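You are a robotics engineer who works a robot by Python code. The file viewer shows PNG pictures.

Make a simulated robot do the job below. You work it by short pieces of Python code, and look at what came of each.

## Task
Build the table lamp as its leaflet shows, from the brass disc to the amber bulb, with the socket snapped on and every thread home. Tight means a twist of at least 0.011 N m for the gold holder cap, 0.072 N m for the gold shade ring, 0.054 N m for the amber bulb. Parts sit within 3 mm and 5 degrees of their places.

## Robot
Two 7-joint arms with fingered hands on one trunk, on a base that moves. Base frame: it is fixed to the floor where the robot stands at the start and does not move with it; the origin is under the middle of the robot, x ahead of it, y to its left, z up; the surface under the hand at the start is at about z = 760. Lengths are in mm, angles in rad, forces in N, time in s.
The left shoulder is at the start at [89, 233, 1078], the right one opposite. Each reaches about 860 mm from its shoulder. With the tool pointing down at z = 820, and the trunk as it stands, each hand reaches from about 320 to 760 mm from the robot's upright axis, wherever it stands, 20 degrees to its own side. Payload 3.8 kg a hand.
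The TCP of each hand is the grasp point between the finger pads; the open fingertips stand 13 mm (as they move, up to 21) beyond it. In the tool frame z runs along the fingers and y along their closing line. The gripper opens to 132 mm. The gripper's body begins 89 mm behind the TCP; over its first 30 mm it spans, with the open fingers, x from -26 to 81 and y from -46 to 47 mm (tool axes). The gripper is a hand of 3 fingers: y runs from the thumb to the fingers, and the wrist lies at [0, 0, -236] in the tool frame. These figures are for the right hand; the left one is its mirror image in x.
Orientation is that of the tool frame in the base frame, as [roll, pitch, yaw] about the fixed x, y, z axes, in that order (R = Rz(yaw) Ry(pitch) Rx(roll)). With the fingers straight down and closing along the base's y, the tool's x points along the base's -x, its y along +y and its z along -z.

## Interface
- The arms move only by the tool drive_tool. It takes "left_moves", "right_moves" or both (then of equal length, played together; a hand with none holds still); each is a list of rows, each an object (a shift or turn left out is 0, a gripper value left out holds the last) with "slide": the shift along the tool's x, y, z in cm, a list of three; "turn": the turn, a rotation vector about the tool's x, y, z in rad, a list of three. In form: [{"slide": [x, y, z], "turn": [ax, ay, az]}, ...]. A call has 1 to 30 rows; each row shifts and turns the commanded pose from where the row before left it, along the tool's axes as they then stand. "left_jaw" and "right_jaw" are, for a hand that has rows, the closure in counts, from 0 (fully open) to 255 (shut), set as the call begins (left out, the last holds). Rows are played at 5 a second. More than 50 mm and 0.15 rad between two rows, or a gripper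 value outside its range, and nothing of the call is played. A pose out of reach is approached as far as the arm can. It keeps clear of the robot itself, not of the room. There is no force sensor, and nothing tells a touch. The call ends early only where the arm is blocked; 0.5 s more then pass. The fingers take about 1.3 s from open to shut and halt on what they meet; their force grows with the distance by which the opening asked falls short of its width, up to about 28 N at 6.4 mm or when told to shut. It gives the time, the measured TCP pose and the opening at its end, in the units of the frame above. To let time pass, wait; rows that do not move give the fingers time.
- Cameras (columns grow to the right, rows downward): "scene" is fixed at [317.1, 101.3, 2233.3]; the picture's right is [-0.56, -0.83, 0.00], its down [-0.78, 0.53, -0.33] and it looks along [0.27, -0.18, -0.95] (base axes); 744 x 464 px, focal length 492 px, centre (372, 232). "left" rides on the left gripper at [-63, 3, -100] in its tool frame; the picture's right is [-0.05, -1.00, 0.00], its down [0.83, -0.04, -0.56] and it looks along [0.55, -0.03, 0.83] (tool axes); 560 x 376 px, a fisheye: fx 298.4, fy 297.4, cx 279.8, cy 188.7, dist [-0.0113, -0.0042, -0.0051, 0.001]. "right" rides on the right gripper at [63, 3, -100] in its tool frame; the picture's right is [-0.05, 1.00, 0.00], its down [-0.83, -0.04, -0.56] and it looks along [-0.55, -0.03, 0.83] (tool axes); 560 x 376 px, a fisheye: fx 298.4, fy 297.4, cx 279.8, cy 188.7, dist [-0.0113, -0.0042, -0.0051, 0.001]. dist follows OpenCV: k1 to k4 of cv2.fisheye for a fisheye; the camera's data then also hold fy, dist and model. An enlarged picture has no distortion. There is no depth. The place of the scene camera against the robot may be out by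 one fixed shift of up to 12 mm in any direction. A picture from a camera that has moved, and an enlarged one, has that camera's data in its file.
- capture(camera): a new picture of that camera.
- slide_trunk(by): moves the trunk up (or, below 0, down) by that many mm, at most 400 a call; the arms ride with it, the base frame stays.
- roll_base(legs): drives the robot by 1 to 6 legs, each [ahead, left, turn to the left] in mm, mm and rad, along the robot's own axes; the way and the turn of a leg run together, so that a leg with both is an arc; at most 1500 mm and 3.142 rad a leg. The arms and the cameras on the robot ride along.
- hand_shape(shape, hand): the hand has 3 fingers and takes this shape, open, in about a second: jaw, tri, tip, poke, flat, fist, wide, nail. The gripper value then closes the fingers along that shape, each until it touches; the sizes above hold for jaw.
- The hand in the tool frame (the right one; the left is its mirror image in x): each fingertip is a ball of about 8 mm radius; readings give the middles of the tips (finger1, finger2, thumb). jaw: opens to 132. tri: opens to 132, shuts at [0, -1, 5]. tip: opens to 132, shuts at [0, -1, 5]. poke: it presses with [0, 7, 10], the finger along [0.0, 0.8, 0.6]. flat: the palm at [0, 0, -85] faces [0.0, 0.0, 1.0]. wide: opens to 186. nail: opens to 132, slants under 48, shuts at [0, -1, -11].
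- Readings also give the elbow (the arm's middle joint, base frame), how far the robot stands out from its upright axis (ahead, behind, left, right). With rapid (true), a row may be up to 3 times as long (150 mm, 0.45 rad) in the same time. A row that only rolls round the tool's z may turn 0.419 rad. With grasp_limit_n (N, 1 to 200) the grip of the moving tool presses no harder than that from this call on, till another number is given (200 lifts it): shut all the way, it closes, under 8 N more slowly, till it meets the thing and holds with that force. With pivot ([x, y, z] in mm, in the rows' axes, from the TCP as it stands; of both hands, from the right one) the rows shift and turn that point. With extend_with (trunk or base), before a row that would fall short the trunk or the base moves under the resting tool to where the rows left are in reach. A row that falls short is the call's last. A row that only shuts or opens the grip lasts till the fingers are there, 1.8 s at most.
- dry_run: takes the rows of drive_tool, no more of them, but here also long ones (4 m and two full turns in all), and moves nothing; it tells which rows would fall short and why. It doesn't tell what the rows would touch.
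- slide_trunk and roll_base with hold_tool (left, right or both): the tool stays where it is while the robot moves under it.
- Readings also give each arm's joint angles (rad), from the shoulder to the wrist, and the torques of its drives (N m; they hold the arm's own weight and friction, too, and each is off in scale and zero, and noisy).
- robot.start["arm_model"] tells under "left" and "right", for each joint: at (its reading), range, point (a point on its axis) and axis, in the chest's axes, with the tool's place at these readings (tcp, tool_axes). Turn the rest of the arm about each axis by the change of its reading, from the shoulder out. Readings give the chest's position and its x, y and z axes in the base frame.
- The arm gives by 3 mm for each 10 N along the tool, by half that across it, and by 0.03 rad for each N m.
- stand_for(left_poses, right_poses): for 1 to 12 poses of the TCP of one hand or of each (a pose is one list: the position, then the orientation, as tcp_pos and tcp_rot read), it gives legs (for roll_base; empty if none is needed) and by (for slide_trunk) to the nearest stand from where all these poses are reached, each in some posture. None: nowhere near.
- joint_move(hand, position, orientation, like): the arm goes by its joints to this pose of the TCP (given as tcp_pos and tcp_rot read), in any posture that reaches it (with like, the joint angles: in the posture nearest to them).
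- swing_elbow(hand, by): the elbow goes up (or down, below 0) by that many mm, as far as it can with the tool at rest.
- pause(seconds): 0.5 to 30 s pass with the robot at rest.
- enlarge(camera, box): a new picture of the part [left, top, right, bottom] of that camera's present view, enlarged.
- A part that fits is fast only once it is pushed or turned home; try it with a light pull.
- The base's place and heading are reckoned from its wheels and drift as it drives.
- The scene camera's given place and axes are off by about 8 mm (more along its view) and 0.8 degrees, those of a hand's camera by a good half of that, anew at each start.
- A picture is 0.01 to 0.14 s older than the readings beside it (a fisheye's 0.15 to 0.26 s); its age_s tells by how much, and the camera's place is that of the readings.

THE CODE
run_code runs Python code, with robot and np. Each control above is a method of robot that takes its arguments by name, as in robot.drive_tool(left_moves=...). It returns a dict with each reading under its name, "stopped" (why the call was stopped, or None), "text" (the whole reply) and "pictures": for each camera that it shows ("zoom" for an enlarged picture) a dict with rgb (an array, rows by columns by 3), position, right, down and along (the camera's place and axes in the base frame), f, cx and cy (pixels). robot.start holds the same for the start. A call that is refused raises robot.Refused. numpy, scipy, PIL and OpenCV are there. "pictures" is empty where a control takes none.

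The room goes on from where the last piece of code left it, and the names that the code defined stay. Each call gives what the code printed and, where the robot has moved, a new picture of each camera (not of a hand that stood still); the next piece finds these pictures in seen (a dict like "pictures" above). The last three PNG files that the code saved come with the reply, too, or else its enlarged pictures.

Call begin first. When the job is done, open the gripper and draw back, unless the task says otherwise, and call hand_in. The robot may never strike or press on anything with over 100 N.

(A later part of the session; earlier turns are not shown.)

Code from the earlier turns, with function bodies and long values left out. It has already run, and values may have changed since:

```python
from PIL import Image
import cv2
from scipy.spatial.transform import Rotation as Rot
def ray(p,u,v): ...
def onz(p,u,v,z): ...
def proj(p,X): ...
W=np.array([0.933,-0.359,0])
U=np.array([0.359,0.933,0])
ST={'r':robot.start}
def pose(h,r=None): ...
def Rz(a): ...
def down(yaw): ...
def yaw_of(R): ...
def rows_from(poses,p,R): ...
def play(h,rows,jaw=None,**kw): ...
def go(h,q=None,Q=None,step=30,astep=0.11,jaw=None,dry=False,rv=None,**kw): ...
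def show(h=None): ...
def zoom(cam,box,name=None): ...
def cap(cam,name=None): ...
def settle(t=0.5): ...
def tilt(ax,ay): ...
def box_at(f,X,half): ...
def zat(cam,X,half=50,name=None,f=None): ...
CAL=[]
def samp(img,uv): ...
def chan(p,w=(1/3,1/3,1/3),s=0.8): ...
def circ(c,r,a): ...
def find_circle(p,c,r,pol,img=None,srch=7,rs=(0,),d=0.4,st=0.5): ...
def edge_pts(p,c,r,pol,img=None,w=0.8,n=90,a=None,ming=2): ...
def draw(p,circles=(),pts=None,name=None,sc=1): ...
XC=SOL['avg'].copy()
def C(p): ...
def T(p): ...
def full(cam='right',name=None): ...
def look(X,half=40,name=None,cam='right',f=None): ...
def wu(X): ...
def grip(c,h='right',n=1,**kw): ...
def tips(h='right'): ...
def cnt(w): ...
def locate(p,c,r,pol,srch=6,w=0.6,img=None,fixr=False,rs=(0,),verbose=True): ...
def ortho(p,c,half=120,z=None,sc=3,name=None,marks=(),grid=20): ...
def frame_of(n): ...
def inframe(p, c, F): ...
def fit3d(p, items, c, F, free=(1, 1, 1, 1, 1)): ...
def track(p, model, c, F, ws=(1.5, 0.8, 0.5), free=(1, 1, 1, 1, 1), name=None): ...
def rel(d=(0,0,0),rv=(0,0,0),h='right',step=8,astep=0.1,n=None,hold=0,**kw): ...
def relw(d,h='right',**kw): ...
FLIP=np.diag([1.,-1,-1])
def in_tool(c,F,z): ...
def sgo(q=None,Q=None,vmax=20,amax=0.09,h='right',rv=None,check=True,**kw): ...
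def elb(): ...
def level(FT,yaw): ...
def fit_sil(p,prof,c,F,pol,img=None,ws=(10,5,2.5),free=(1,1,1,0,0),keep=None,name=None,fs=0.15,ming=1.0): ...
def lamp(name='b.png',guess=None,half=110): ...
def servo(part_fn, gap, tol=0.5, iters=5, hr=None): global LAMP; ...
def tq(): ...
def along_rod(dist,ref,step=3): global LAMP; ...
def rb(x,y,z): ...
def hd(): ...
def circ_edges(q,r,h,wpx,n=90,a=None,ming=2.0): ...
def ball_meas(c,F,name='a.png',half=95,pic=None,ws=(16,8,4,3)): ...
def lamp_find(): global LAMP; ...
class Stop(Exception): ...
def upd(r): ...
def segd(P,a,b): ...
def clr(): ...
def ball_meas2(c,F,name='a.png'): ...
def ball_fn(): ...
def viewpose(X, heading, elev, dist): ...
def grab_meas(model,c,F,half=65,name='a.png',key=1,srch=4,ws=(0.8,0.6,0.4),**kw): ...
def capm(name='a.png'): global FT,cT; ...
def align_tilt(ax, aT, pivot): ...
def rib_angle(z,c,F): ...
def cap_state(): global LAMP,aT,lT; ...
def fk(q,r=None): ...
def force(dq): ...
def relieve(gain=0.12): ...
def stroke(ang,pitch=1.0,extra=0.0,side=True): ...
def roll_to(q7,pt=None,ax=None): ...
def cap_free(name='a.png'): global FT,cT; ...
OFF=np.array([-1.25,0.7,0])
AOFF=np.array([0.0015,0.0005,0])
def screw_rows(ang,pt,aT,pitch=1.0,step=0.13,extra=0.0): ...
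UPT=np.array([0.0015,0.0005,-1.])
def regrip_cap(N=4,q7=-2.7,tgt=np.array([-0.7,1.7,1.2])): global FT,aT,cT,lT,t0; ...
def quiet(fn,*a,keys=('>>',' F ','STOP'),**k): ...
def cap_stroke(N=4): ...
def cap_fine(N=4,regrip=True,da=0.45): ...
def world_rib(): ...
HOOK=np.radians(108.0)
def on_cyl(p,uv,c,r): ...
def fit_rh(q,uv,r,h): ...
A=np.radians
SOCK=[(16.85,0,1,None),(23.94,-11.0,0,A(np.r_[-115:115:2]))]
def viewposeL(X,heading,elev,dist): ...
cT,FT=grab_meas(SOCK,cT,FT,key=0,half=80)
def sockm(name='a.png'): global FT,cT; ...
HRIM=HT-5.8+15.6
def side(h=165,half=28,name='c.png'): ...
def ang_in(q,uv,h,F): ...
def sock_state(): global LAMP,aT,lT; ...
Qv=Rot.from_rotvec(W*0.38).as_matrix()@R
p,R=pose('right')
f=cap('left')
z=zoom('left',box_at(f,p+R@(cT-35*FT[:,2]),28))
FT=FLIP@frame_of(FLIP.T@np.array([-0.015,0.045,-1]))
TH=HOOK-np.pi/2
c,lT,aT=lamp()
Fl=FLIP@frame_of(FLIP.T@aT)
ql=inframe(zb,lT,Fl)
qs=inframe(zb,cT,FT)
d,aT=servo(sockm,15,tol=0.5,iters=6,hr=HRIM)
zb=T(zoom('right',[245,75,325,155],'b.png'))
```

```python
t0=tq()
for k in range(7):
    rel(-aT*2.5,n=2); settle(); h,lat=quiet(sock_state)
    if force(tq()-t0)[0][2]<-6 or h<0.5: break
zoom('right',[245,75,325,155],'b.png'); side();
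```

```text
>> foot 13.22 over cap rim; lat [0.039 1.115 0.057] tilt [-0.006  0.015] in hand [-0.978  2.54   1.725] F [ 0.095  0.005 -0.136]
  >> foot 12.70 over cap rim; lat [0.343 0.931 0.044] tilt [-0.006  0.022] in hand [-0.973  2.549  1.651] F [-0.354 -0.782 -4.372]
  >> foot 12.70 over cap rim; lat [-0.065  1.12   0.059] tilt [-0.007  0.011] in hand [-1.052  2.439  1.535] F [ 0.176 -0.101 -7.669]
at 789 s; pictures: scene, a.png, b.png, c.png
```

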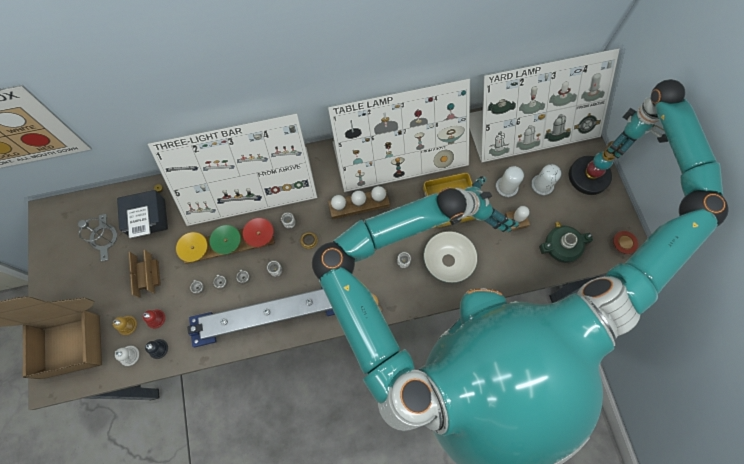

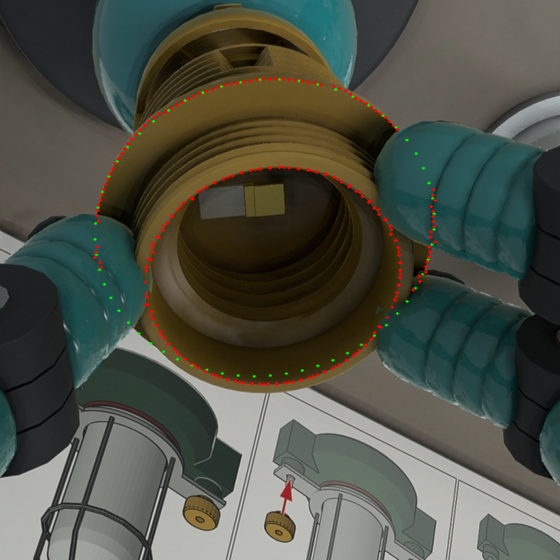

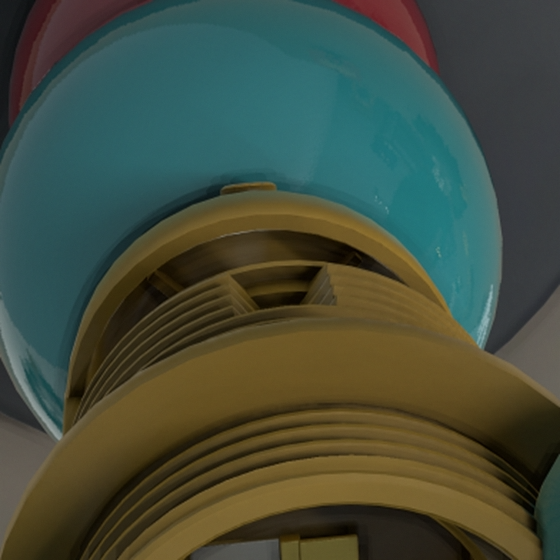

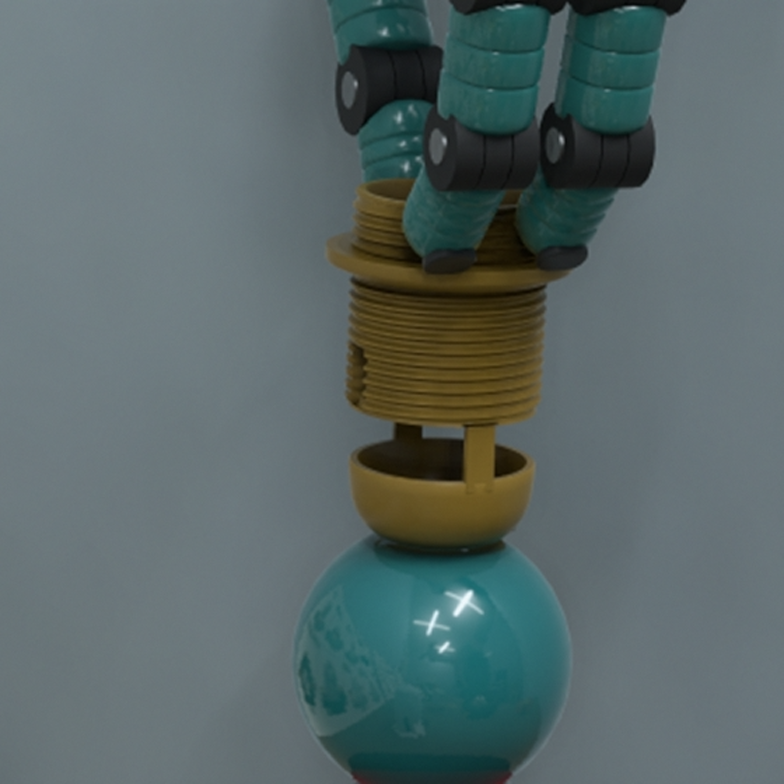

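```python
rel(aT*3.2,n=2); settle(); h,lat=quiet(sock_state)
for k in range(8):
    if h<11.5: break
    Fz=force(tq()-t0)[0][2]
    if np.abs(lat[:2]).max()<0.3:
        if Fz<-12: break
        rel(-aT*2.0,n=2)
    else: rel(-lat*0.8+aT*np.clip((-2-Fz)*0.4,-1,1),n=1,hold=1)
    settle(); h,lat=quiet(sock_state)
zoom('right',[245,75,325,155],'b.png'); side();
```

```text
>> foot 12.81 over cap rim; lat [0.199 1.185 0.059] tilt [-0.006  0.01 ] in hand [-1.011  2.44   1.497] F [ 0.193  0.242 -4.281]
  >> foot 12.64 over cap rim; lat [0.077 0.814 0.043] tilt [0.002 0.005] in hand [-1.067  2.441  1.581] F [ 0.258 -1.492 -3.626]
  >> foot 12.39 over cap rim; lat [ 0.733 -0.659 -0.045] tilt [0.002 0.002] in hand [-1.063  2.419  1.627] F [ 0.36  -0.5    0.129]
  >> foot 11.43 over cap rim; lat [-0.424 -0.14  -0.002] tilt [-0.     0.002] in hand [-1.069  2.397  1.639] F [ 0.109  0.036 -0.155]
at 794 s; pictures: scene, a.png, b.png, c.png
```

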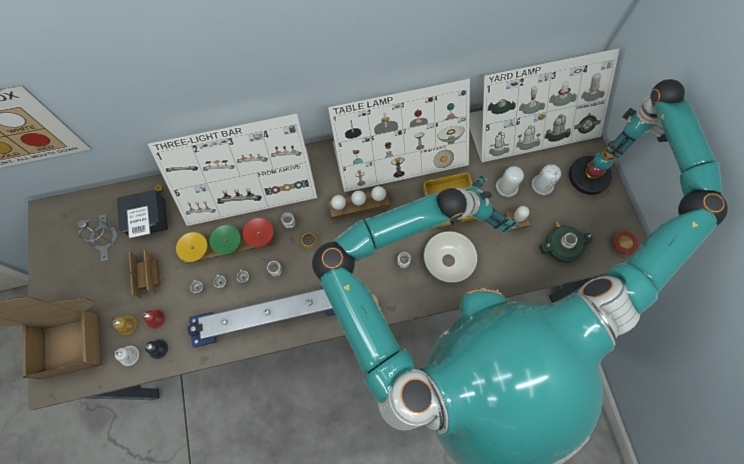

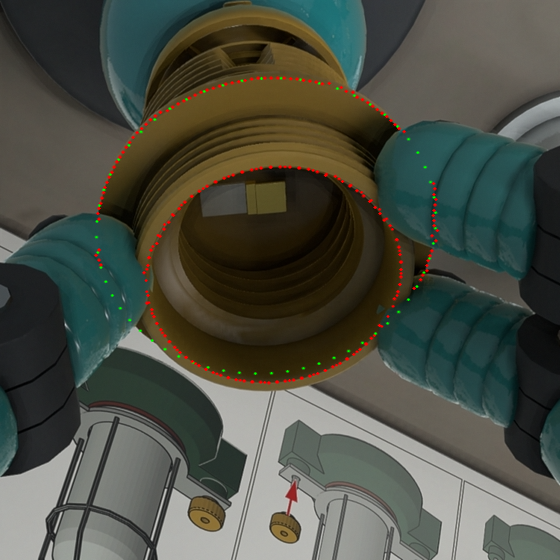

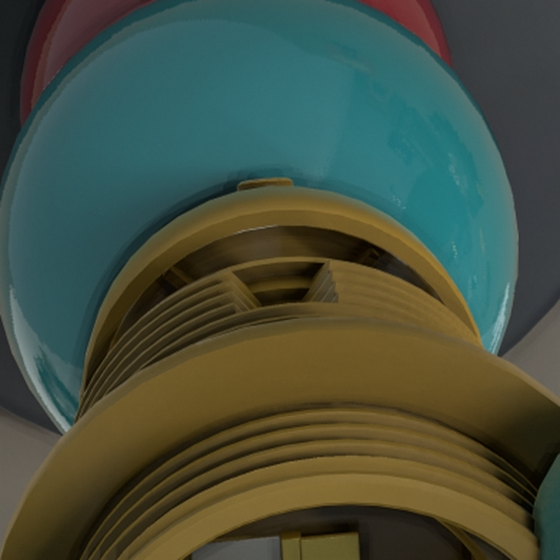

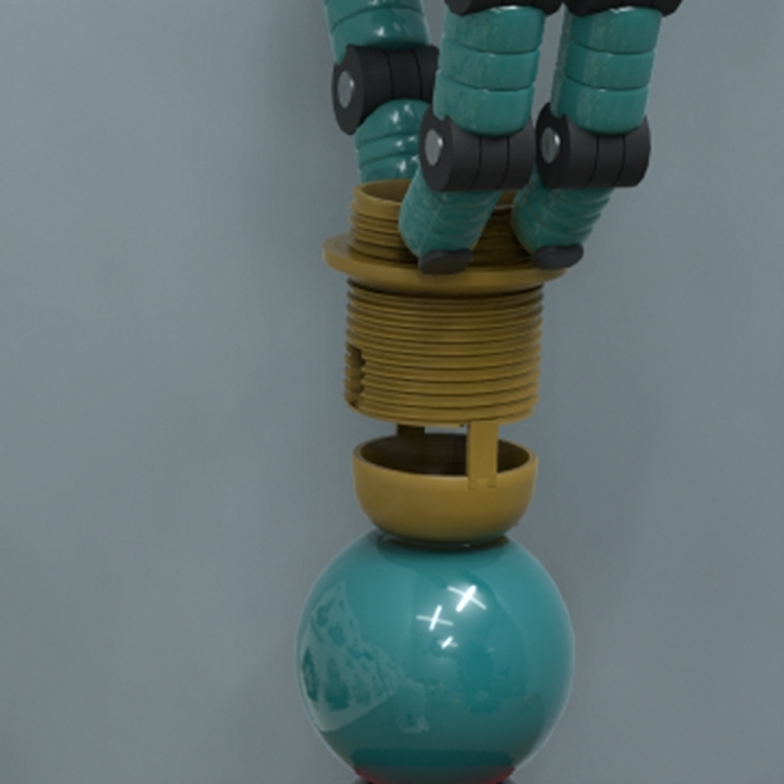

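```python
for k in range(10):
    rel(-aT*2.5,n=2); settle(); h,lat=quiet(sock_state)
    if force(tq()-t0)[0][2]<-10: break
zoom('right',[245,75,325,155],'b.png'); side();
```

```text
>> foot 9.72 over cap rim; lat [-0.397 -0.877 -0.042] tilt [ 0.001 -0.   ] in hand [-1.081  2.403  1.674] F [ 0.294 -0.127  0.045]
  >> foot 7.18 over cap rim; lat [-0.515 -0.793 -0.036] tilt [-0.  0.] in hand [-1.077  2.402  1.67 ] F [ 0.159  0.005 -0.176]
  >> foot 4.62 over cap rim; lat [-0.286 -0.542 -0.024] tilt [-0.001  0.001] in hand [-1.083  2.395  1.675] F [ 0.16  -0.14   0.437]
  >> foot 2.98 over cap rim; lat [-0.479 -0.78  -0.036] tilt [ 0.    -0.004] in hand [-1.064  2.468  1.613] F [ 0.713 -0.465 -0.268]
  >> foot 1.53 over cap rim; lat [-0.191 -0.726 -0.036] tilt [-0.002 -0.007] in hand [-1.141  2.38   1.553] F [-0.039  0.159 -2.798]
  >> foot 1.89 over cap rim; lat [0.726 0.174 0.   ] tilt [-0.004 -0.01 ] in hand [-1.032  2.598  1.328] F [ 3.901 -1.824 -8.402]
  >> foot 1.79 over cap rim; lat [ 0.726  0.165 -0.001] tilt [-0.001 -0.009] in hand [-1.04   2.563  1.272] F [  3.701  -2.304 -11.561]
at 802 s; pictures: scene, right, a.png, b.png, c.png
```

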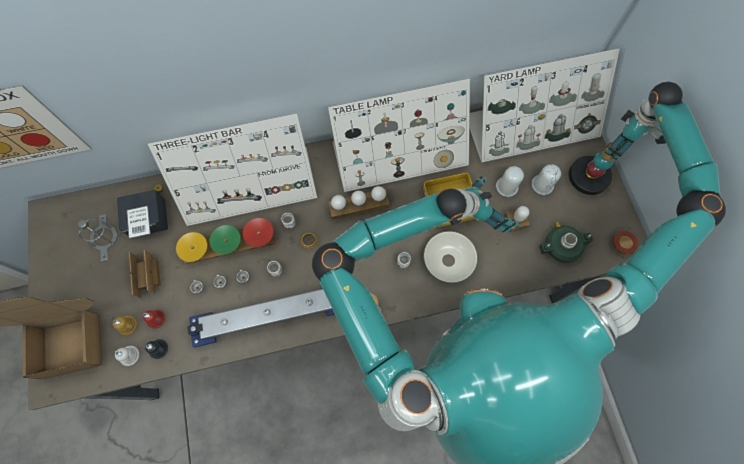

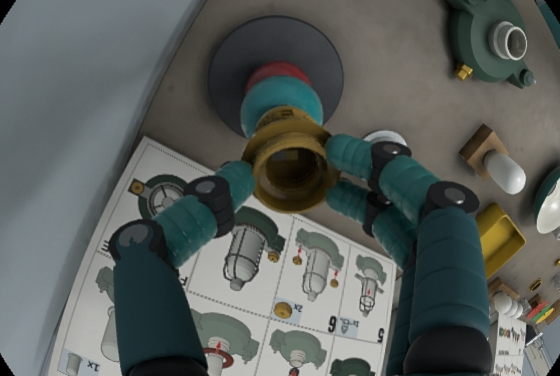

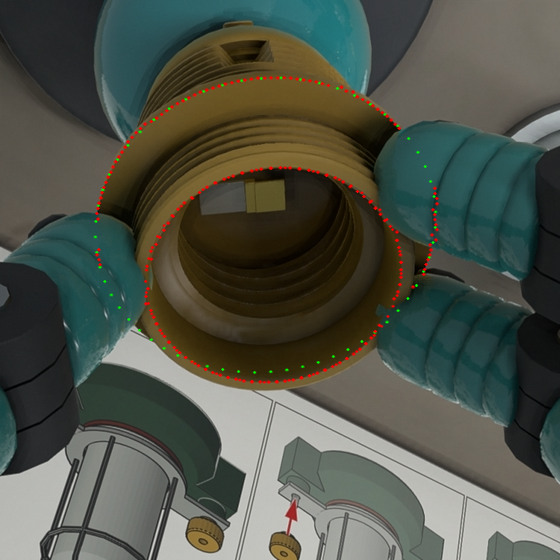

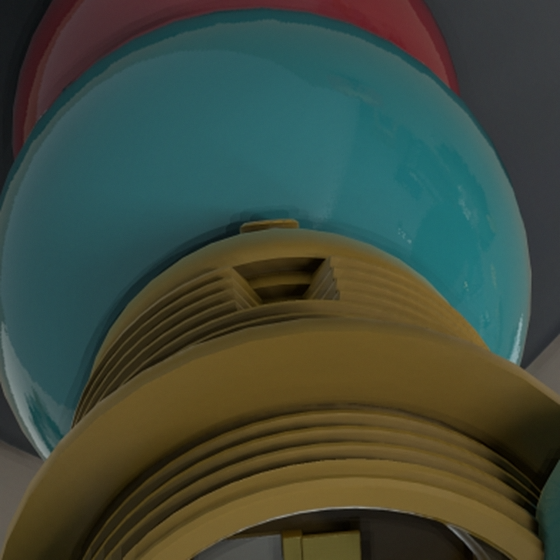

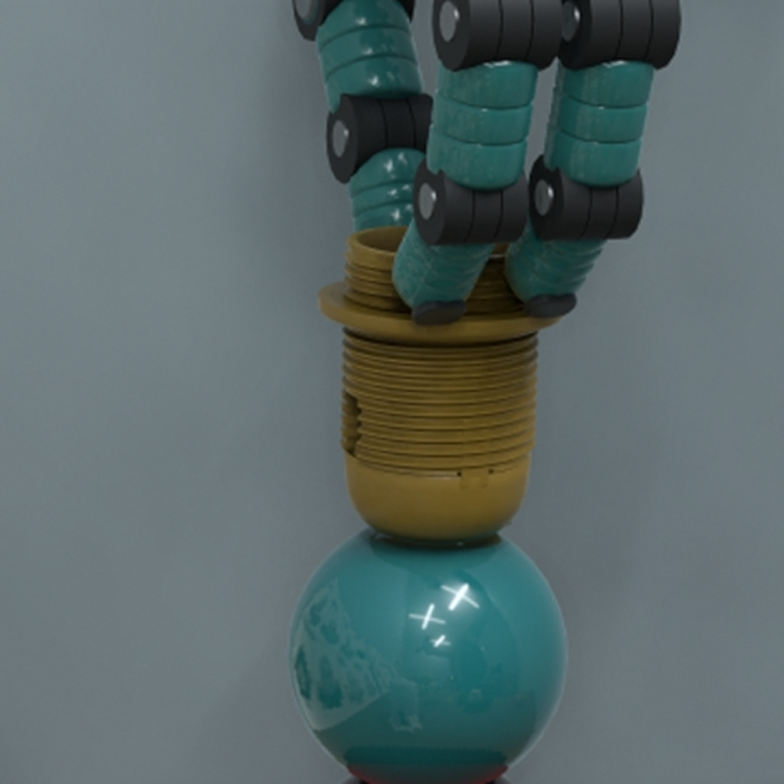

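```python
for k in range(2):
    rel(-aT*2.8+relieve(0.15),n=2); settle(); h,lat=quiet(sock_state)
side(name='b.png',half=16,h=152)
F=force(tq()-t0)[0]; rel(aT*(-F[2]*0.65),step=2); settle(); h,lat=quiet(sock_state)
for k in range(3):
    rel(aT*1.8+relieve(0.15),n=2); settle(); h,lat=quiet(sock_state)
    if force(tq()-t0)[0][2]>4.5: break
side(half=16,h=152);
```

```text
>> foot 1.85 over cap rim; lat [ 0.783 -0.049 -0.016] tilt [-0.005 -0.009] in hand [-1.094  2.389  1.061] F [  2.68   -1.305 -16.257]
  >> foot 1.89 over cap rim; lat [ 0.81  -0.051 -0.017] tilt [-0.006 -0.008] in hand [-1.068  2.537  0.64 ] F [  2.769  -0.739 -21.33 ]
  >> foot 1.94 over cap rim; lat [ 0.749  0.09  -0.006] tilt [-0.003 -0.007] in hand [-1.114  2.757  1.823] F [ 0.663 -0.773  4.933]
  >> foot 1.91 over cap rim; lat [ 0.812  0.022 -0.01 ] tilt [-0.001 -0.008] in hand [-1.078  2.979  2.212] F [ 1.007 -1.318  8.417]
at 807 s; pictures: scene, a.png, b.png, c.png
```

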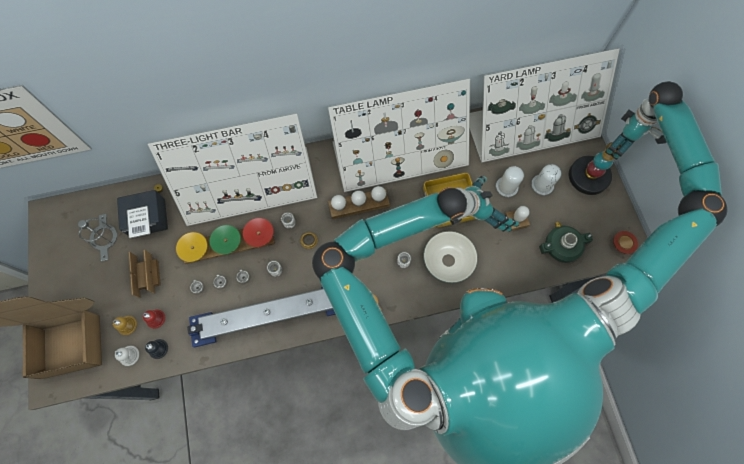

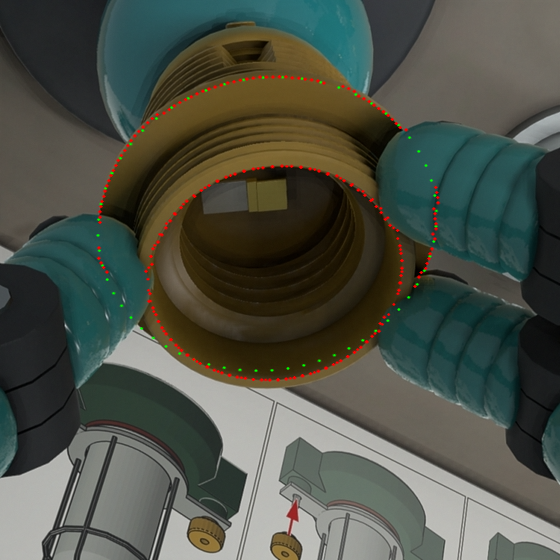

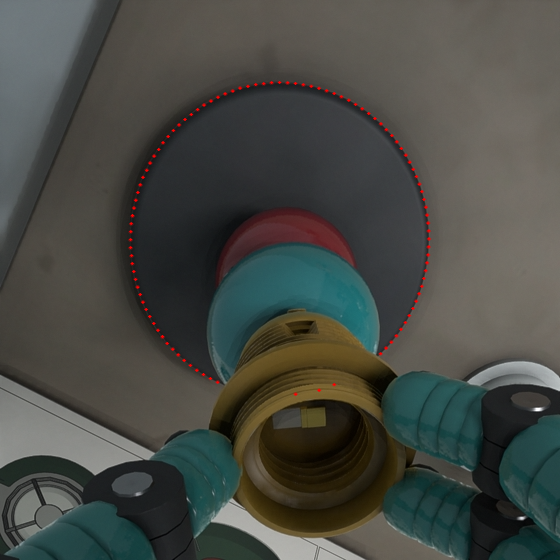

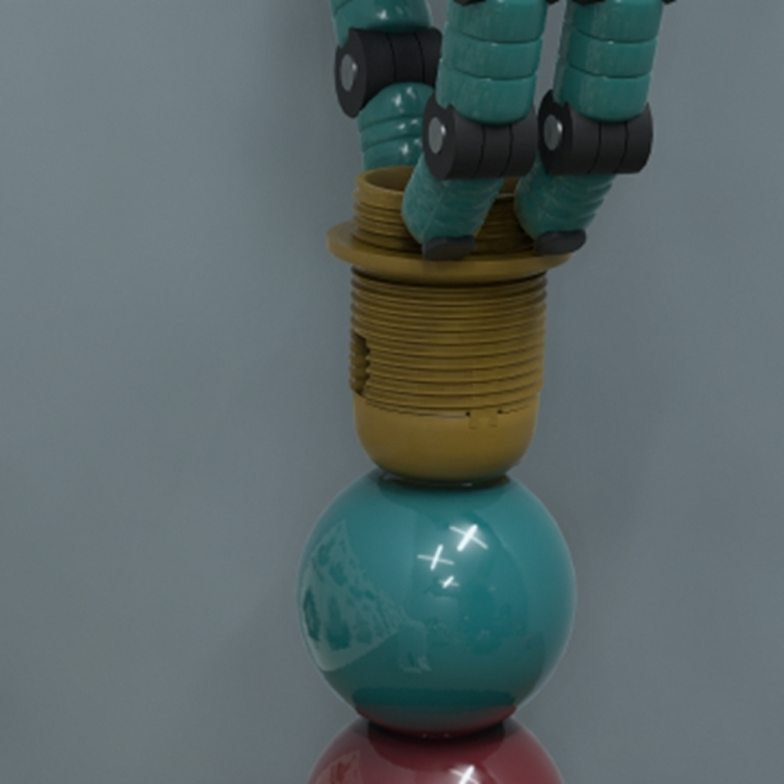

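```python
rel(-aT*5,n=2); grip(cnt(58),n=3); settle(); rel(aT*35,step=8); settle()
c,lT,aT=lamp(); LAMP=c; Fl=FLIP@frame_of(FLIP.T@aT)
zz=T(zoom('right',box_at(T(cap('right')),lT+aT*194,70))); ql=inframe(zz,lT,Fl)
c2,r2,_=find_circle(ql,[0,0,193.7],17.05,1,srch=2,st=0.25)
uv=edge_pts(ql,c2,17.05,1,w=0.6); print('inner',fit_rh(ql,uv,17,193.7)); uv2=circ_edges(ql,24.2,182.7,5,a=A(np.r_[-115:115:2])); print('flange',fit_rh(ql,uv2,24.2,182.7)); draw(ql,pts=np.vstack([uv,uv2]),name='a.png')
# shade
SHC=XC[6:9]; ims=[]
for k in (2,3,6,19,20,22):
    pp=C(CAL[k][1]); h,r,_=locate(pp,SHC,20.1,1,srch=2,verbose=False); q=inframe(pp,h,np.eye(3)); best=None
    img=chan(q)
    for hh in np.arange(25,55,1.):
        for rr in np.arange(68,86,0.5):
            a=np.linspace(0,2*np.pi,60); sc=np.nanmean(samp(img,proj(q,circ([0,0,hh],rr-0.6,a)))-samp(img,proj(q,circ([0,0,hh],rr+0.6,a))))
            if best is None or sc>best[0]: best=(sc,rr,hh)
    uv=edge_pts(q,[0,0,best[2]],best[1],-1,w=1.5); print(k,best,fit_rh(q,uv,best[1],best[2]))
Image.fromarray(CAL[12][1]['rgb']).save('b.png'); Image.fromarray(CAL[30][1]['rgb']).save('c.png')
```

```text
lamp [ 518.405 -872.982  760.649] err 0.056 n 98 | tip in tool [-0.605 -1.653 87.662] axis [-0.017  0.048 -0.999]
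inner (array([ 16.844, 194.513]), np.float64(0.126092069059494), 90)
flange (array([ 24.393, 182.456]), np.float64(0.15161219606092402), 115)
2 (np.float64(86.82828016111733), np.float64(79.0), np.float64(43.0)) (array([78.804, 42.908]), np.float64(0.0827671724635195), 90)
3 (np.float64(85.30245013070818), np.float64(79.0), np.float64(43.0)) (array([79.045, 42.953]), np.float64(0.10077426435722714), 90)
6 (np.float64(83.53612251621446), np.float64(79.0), np.float64(43.0)) (array([78.782, 42.894]), np.float64(0.04168973184685143), 90)
19 (np.float64(78.77565301784306), np.float64(79.0), np.float64(43.0)) (array([79.094, 42.774]), np.float64(0.05195330378721508), 83)
20 (np.float64(84.62308596783218), np.float64(79.0), np.float64(43.0)) (array([79.197, 42.418]), np.float64(0.049566867025262695), 85)
22 (np.float64(85.33404305511763), np.float64(79.5), np.float64(43.0)) (array([79.269, 43.055]), np.float64(0.06283204263927189), 89)
at 812 s; pictures: scene, right, a.png, b.png, c.png
```

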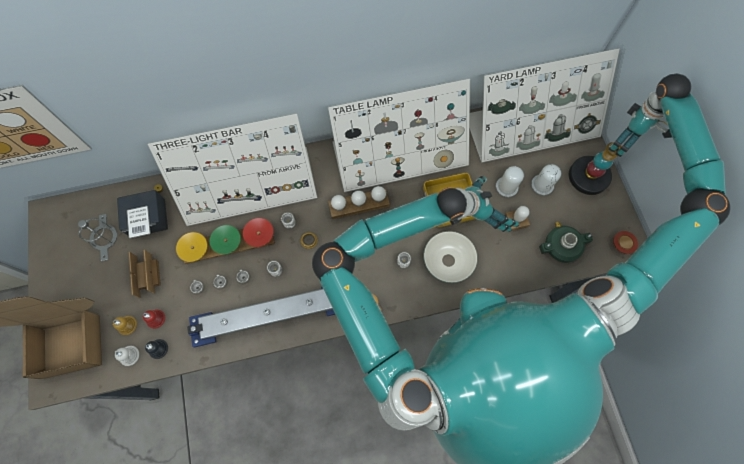

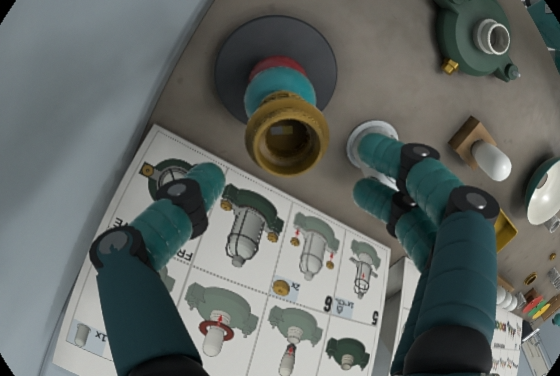

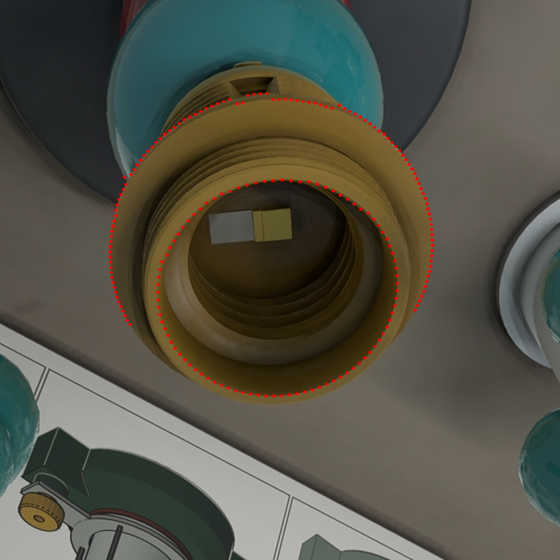

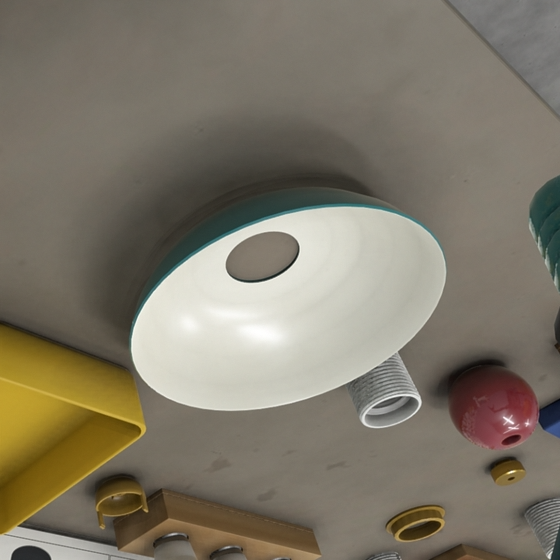

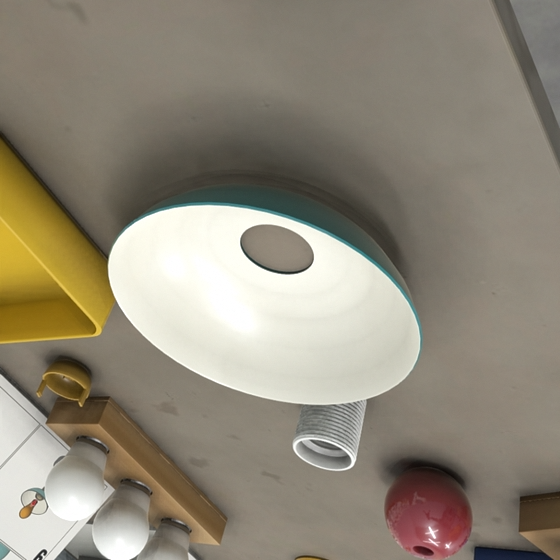

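```python
import inspect
s=cap('scene'); sv_=Image.fromarray(s['rgb']).resize((1488,928),Image.BICUBIC); sv_.save('a.png')
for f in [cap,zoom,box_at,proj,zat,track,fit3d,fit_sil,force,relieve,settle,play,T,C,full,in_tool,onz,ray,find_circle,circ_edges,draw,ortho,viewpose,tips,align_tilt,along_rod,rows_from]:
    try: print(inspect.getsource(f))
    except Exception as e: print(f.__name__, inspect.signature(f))
```

```text
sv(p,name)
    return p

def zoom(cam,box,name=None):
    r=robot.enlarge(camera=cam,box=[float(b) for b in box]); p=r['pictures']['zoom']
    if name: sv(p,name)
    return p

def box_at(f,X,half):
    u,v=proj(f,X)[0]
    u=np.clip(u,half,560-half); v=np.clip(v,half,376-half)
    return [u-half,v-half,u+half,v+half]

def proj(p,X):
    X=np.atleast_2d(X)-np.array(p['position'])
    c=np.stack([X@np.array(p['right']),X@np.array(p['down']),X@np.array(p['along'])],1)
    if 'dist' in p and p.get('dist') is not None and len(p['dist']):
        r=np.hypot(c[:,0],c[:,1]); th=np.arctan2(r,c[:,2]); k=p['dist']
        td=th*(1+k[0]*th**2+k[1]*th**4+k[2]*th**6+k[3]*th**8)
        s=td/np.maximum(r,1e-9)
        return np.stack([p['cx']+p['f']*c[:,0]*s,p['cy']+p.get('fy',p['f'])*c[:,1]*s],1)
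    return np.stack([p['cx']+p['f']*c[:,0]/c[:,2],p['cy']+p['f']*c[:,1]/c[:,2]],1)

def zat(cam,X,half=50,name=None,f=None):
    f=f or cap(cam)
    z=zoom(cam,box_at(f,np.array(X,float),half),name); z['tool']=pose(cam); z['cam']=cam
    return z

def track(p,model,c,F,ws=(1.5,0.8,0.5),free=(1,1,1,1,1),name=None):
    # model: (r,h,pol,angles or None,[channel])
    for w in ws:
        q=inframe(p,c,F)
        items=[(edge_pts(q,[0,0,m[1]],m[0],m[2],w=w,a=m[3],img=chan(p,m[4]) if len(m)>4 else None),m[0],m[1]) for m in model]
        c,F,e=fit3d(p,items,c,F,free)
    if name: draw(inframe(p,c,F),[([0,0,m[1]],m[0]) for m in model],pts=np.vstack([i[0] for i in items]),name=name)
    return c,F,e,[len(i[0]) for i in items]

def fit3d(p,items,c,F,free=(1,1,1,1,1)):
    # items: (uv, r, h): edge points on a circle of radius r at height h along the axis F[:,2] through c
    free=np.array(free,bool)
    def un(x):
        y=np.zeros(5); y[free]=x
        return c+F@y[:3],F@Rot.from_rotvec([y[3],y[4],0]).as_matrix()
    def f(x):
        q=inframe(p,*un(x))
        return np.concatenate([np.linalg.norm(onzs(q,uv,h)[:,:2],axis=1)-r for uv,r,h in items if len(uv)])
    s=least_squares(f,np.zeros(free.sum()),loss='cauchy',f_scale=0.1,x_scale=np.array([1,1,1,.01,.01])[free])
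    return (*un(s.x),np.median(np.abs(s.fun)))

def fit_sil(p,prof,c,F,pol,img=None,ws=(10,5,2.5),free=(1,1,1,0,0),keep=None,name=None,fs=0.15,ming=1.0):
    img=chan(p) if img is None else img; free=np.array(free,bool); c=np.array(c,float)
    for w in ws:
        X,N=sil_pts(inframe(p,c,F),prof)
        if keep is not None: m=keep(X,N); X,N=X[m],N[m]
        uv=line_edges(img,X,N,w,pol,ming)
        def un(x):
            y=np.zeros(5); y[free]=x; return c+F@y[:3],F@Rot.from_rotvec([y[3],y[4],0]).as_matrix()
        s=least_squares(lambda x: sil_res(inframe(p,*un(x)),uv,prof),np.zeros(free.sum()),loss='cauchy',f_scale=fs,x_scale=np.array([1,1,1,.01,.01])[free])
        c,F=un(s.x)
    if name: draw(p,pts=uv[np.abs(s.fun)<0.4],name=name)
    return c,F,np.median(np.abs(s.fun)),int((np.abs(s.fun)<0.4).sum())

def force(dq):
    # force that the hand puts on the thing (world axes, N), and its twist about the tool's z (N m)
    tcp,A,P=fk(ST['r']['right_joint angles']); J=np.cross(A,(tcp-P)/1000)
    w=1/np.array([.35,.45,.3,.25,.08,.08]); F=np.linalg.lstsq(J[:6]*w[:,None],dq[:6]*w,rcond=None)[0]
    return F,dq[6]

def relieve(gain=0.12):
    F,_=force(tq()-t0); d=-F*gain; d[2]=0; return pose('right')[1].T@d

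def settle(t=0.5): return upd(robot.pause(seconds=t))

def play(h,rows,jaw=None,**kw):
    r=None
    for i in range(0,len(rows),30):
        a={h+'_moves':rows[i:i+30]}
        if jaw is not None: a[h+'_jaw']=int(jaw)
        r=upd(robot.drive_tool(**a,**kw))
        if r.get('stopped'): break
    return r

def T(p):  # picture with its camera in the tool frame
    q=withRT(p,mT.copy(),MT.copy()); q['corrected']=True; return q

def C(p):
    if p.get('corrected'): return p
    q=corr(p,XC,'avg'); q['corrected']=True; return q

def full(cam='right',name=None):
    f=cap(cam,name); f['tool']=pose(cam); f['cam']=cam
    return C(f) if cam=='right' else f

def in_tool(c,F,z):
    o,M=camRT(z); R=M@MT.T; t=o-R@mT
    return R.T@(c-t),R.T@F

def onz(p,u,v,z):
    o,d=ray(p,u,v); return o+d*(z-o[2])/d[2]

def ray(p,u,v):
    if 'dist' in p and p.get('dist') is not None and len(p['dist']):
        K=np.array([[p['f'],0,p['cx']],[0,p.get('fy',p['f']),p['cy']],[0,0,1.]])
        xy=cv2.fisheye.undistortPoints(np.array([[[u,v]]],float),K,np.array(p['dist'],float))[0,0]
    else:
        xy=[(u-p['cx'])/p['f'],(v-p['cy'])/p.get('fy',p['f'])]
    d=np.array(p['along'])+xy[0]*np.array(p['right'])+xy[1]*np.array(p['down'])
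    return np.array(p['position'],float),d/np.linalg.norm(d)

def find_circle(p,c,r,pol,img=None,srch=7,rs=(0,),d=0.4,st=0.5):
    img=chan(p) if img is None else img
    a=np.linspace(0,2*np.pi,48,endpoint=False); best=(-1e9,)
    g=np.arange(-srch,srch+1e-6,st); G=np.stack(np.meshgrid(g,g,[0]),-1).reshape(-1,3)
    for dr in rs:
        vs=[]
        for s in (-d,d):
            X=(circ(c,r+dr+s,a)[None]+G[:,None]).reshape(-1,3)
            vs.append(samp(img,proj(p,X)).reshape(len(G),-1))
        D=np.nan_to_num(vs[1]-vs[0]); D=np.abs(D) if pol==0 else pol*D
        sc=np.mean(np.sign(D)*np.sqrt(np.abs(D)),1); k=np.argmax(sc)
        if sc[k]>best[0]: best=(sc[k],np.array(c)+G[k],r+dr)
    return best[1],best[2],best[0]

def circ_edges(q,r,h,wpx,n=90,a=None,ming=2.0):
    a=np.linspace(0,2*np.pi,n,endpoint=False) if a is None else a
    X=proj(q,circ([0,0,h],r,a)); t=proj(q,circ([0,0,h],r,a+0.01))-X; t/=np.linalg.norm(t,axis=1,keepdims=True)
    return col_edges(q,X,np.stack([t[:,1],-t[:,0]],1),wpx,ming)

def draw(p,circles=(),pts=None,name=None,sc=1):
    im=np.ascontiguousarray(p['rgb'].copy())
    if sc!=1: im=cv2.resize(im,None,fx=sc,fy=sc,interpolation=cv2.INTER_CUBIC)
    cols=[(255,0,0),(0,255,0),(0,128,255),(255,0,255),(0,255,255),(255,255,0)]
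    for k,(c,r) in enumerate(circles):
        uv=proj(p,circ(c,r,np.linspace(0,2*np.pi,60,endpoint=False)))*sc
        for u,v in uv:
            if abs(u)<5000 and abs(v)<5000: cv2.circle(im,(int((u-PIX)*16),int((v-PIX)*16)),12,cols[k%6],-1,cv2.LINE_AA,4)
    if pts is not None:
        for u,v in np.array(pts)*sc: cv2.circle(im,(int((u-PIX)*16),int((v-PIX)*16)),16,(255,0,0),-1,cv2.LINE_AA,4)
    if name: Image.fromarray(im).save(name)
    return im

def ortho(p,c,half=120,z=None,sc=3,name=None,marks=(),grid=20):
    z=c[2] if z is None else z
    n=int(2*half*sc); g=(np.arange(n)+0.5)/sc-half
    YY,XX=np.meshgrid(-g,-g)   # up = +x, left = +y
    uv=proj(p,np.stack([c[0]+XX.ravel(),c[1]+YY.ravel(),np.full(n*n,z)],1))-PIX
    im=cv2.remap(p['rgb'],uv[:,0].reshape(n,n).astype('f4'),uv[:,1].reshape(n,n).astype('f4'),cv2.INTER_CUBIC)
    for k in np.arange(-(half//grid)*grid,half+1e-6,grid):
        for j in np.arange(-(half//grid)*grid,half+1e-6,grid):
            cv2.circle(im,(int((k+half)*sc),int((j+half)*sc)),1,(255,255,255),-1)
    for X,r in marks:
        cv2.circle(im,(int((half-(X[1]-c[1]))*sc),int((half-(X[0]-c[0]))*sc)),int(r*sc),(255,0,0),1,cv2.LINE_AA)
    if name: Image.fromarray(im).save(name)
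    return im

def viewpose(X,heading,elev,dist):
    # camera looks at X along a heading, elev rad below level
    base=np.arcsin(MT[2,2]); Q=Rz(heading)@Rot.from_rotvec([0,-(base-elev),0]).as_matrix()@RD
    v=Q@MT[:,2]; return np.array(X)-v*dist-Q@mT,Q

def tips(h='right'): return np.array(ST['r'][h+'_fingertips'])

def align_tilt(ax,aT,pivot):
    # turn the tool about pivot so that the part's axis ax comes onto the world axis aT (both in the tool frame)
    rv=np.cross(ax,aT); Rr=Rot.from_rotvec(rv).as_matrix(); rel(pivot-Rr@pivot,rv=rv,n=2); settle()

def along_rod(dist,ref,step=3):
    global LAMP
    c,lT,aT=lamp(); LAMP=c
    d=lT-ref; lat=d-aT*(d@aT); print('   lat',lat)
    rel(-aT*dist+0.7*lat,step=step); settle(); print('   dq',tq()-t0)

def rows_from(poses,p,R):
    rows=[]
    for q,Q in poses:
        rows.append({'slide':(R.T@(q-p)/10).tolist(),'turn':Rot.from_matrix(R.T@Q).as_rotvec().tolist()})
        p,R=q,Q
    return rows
at 812 s; pictures: a.png
```

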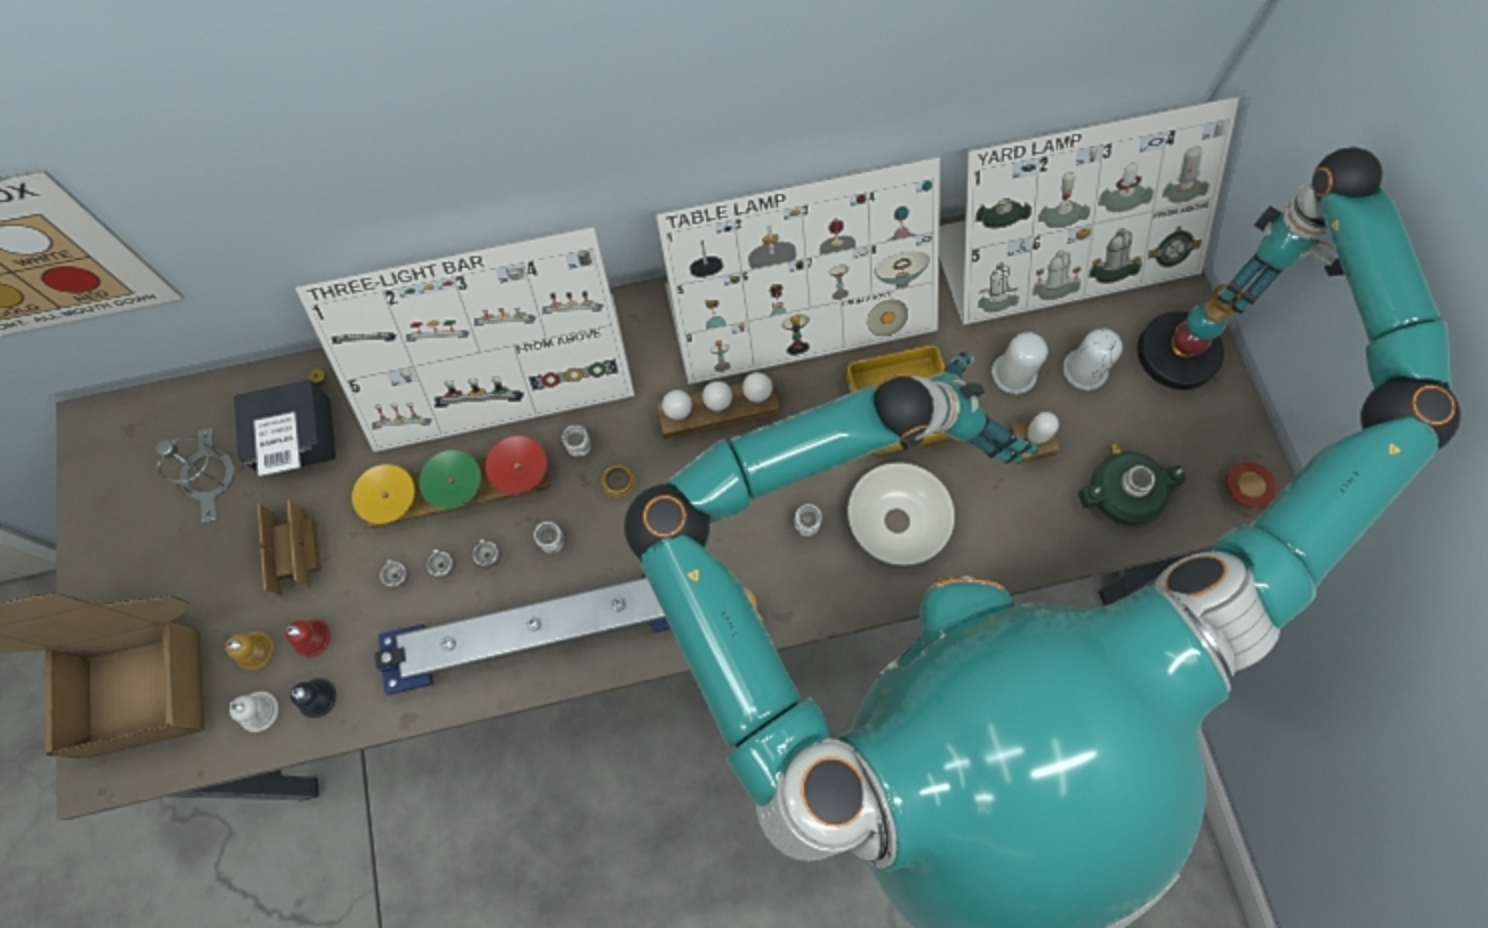

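```python
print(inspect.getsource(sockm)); print(SOCK); print(AOFF,OFF,lT,aT,LAMP)
relw([0,0,35],step=10); 
sgo(rb(270,400,1120),down(hd()),h='left'); settle()
p,R=pose('right'); print(p,yaw_of(R),tilt(R) if callable(tilt) else None)
sgo(p,Rz(0.75)@R); settle()
show()
c,lT,aT=lamp('b.png')
look(LAMP+[0,0,194],50,'c.png')
```

```text
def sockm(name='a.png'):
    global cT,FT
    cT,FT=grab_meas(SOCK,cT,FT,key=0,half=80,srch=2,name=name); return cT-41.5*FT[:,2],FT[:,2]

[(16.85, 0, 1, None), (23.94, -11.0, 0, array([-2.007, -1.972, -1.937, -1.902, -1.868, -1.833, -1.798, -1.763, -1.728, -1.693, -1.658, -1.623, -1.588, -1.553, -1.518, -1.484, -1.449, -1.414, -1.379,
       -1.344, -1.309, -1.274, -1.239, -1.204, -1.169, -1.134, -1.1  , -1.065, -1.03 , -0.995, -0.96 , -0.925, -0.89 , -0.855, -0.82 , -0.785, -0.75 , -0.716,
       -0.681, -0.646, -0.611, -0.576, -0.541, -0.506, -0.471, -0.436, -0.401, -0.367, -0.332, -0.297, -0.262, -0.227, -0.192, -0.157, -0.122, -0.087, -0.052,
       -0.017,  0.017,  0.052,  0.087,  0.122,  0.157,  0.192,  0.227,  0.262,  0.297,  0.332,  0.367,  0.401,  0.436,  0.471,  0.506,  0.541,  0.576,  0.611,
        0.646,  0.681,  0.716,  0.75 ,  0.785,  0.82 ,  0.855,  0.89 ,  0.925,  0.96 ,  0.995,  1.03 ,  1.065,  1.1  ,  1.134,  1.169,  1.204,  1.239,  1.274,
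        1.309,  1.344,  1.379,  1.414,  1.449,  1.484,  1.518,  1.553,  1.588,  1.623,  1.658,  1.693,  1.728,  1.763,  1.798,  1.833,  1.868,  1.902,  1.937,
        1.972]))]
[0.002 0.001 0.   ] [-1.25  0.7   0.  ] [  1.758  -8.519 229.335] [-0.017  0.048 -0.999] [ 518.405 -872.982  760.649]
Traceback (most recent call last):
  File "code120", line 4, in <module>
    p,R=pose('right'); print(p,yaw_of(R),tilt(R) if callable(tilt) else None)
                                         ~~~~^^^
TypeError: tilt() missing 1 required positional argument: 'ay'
at 824 s; pictures: scene, right, left
```

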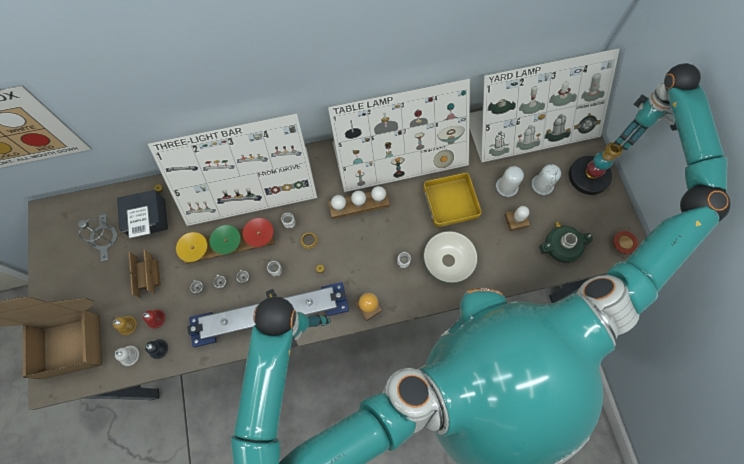

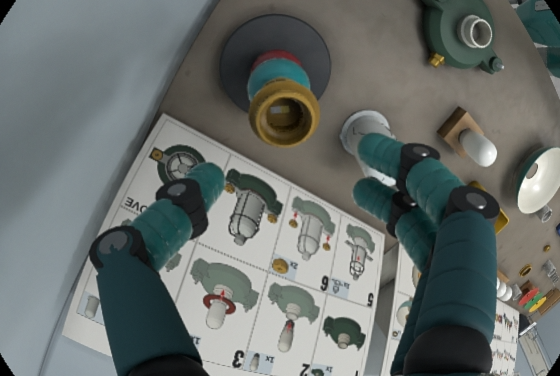

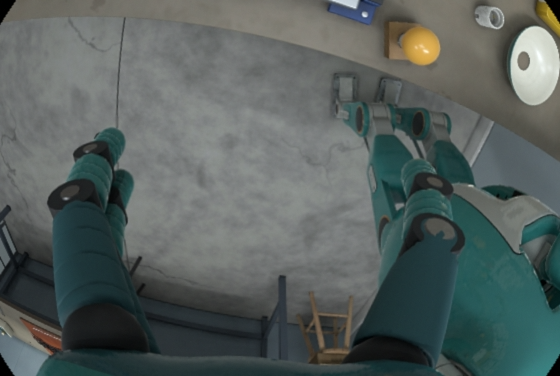

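```python
print(UPT)
sgo([518,-873,1020],down(1.1)); settle()
show()
c,lT,aT=lamp('b.png')
F0=frame_of(aT)
cs,Fs=grab_meas(SOCK[:1],lT+aT*194,F0,half=45,name='c.png',key=0,srch=4,free=(1,1,1,0,0))
p,R=pose('right'); print('socket',cs,'pred',lT+aT*194,'world',p+R@cs)
```

```text
[ 0.002  0.001 -1.   ]
left p [ 526.3  171.  1116.5] yaw -0.141 z [-0.005  0.002 -1.   ] w 131.8 elb [286.3, 340.6, 1303.9] q [1.504, 2.124, -0.922, 2.213, -1.016, 1.695, -1.011]
right p [ 515.3 -873.3 1019.9] yaw 1.101 z [-0.003 -0.002 -1.   ] w 57.9 elb [249.6, -751.3, 1212.4] q [0.864, 1.663, -0.522, 1.173, -1.496, 1.714, 0.133]
base [201.4, -186.7, -0.14] chest [201.1, -188.7, 1169.5] [0.9694, -0.1356, -0.2047] out [478.0, 280.0, 613.0, 720.0] trunk [-463.0, 19.0] t 827.3
lamp [ 516.71  -872.777  759.198] err 0.077 n 97 | tip in tool [ -1.477  -1.006 118.022] axis [ 0.003  0.002 -1.   ]
in tool [-1.261 -0.943 65.285] axis [ 0.003  0.002 -1.   ] err 0.056 [89]
socket [-1.261 -0.943 65.285] pred [-1.312 -0.906 65.881] world [ 516.531 -872.73   954.61 ]
at 827 s; pictures: scene, right, b.png, c.png
```

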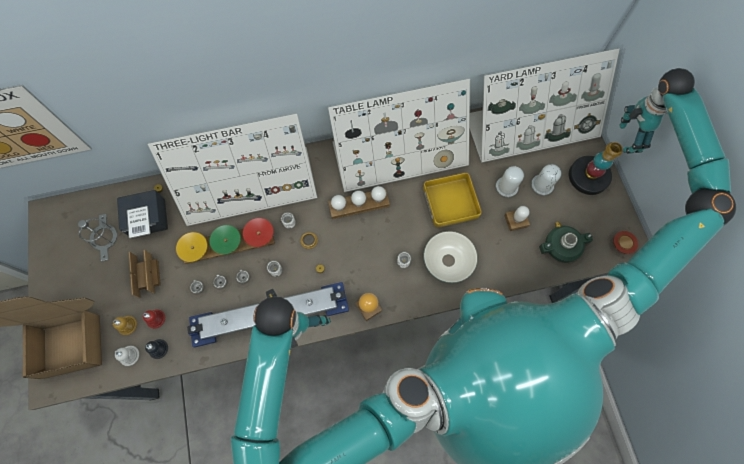

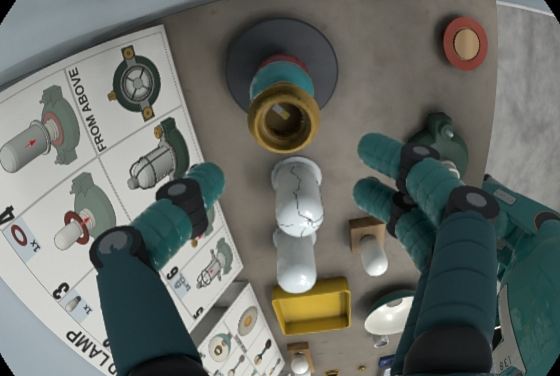

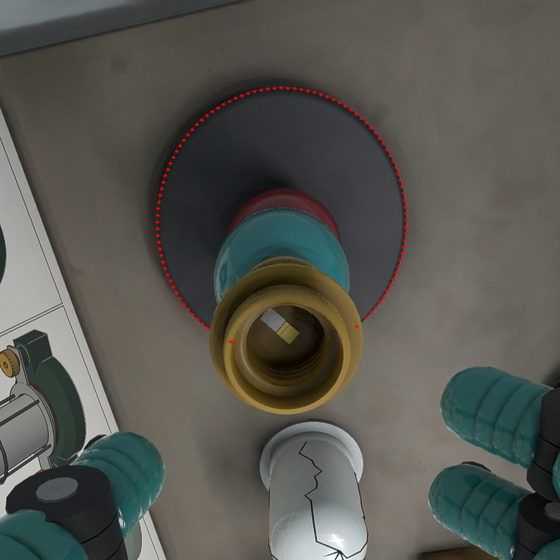

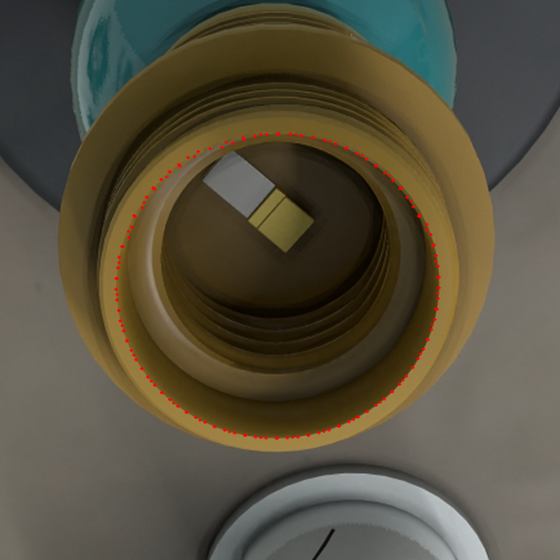

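```python
SOCKW=np.array([516.55,-872.75,954.6]); LAMP=c.copy()
print(go('right',[531,-328,980],down(1.1),dry=True)); 
sgo([531,-328,1000],down(1.1),vmax=30); settle(); show()
upd(robot.hand_shape(shape='wide',hand='right')); print(tips(),ST['r']['right_grip_width'])
settle()
z=look([531,-328,790],120,'a.png')
```

```text
every row is in reach
right fingertips at the last pose, as now bent (base frame): [[495.0, -321.0, 976.0], [505.0, -299.0, 976.0], [567.0, -344.0, 977.0]]
left p [ 526.4  171.  1116.8] yaw -0.141 z [ 0.001 -0.003 -1.   ] w 131.8 elb [283.5, 338.2, 1300.1] q [1.506, 2.131, -0.923, 2.213, -1.012, 1.689, -1.016]
right p [ 533.4 -328.2 1003.8] yaw 1.102 z [ 0.003  0.002 -1.   ] w 57.9 elb [474.0, -617.1, 1190.5] q [1.581, 0.908, -1.009, 2.178, -1.452, 1.735, 1.946]
base [201.4, -186.7, -0.14] chest [201.4, -188.8, 1169.1] [0.969, -0.1355, -0.2065] out [417.0, 280.0, 612.0, 453.0] trunk [-463.0, 19.0] t 833.7
[[ 11.9 100.3 -12.1]
 [-11.  100.7 -12.3]
 [  0.1 -97.6 -10.9]] 153.8
at 835 s; pictures: scene, right, a.png
```

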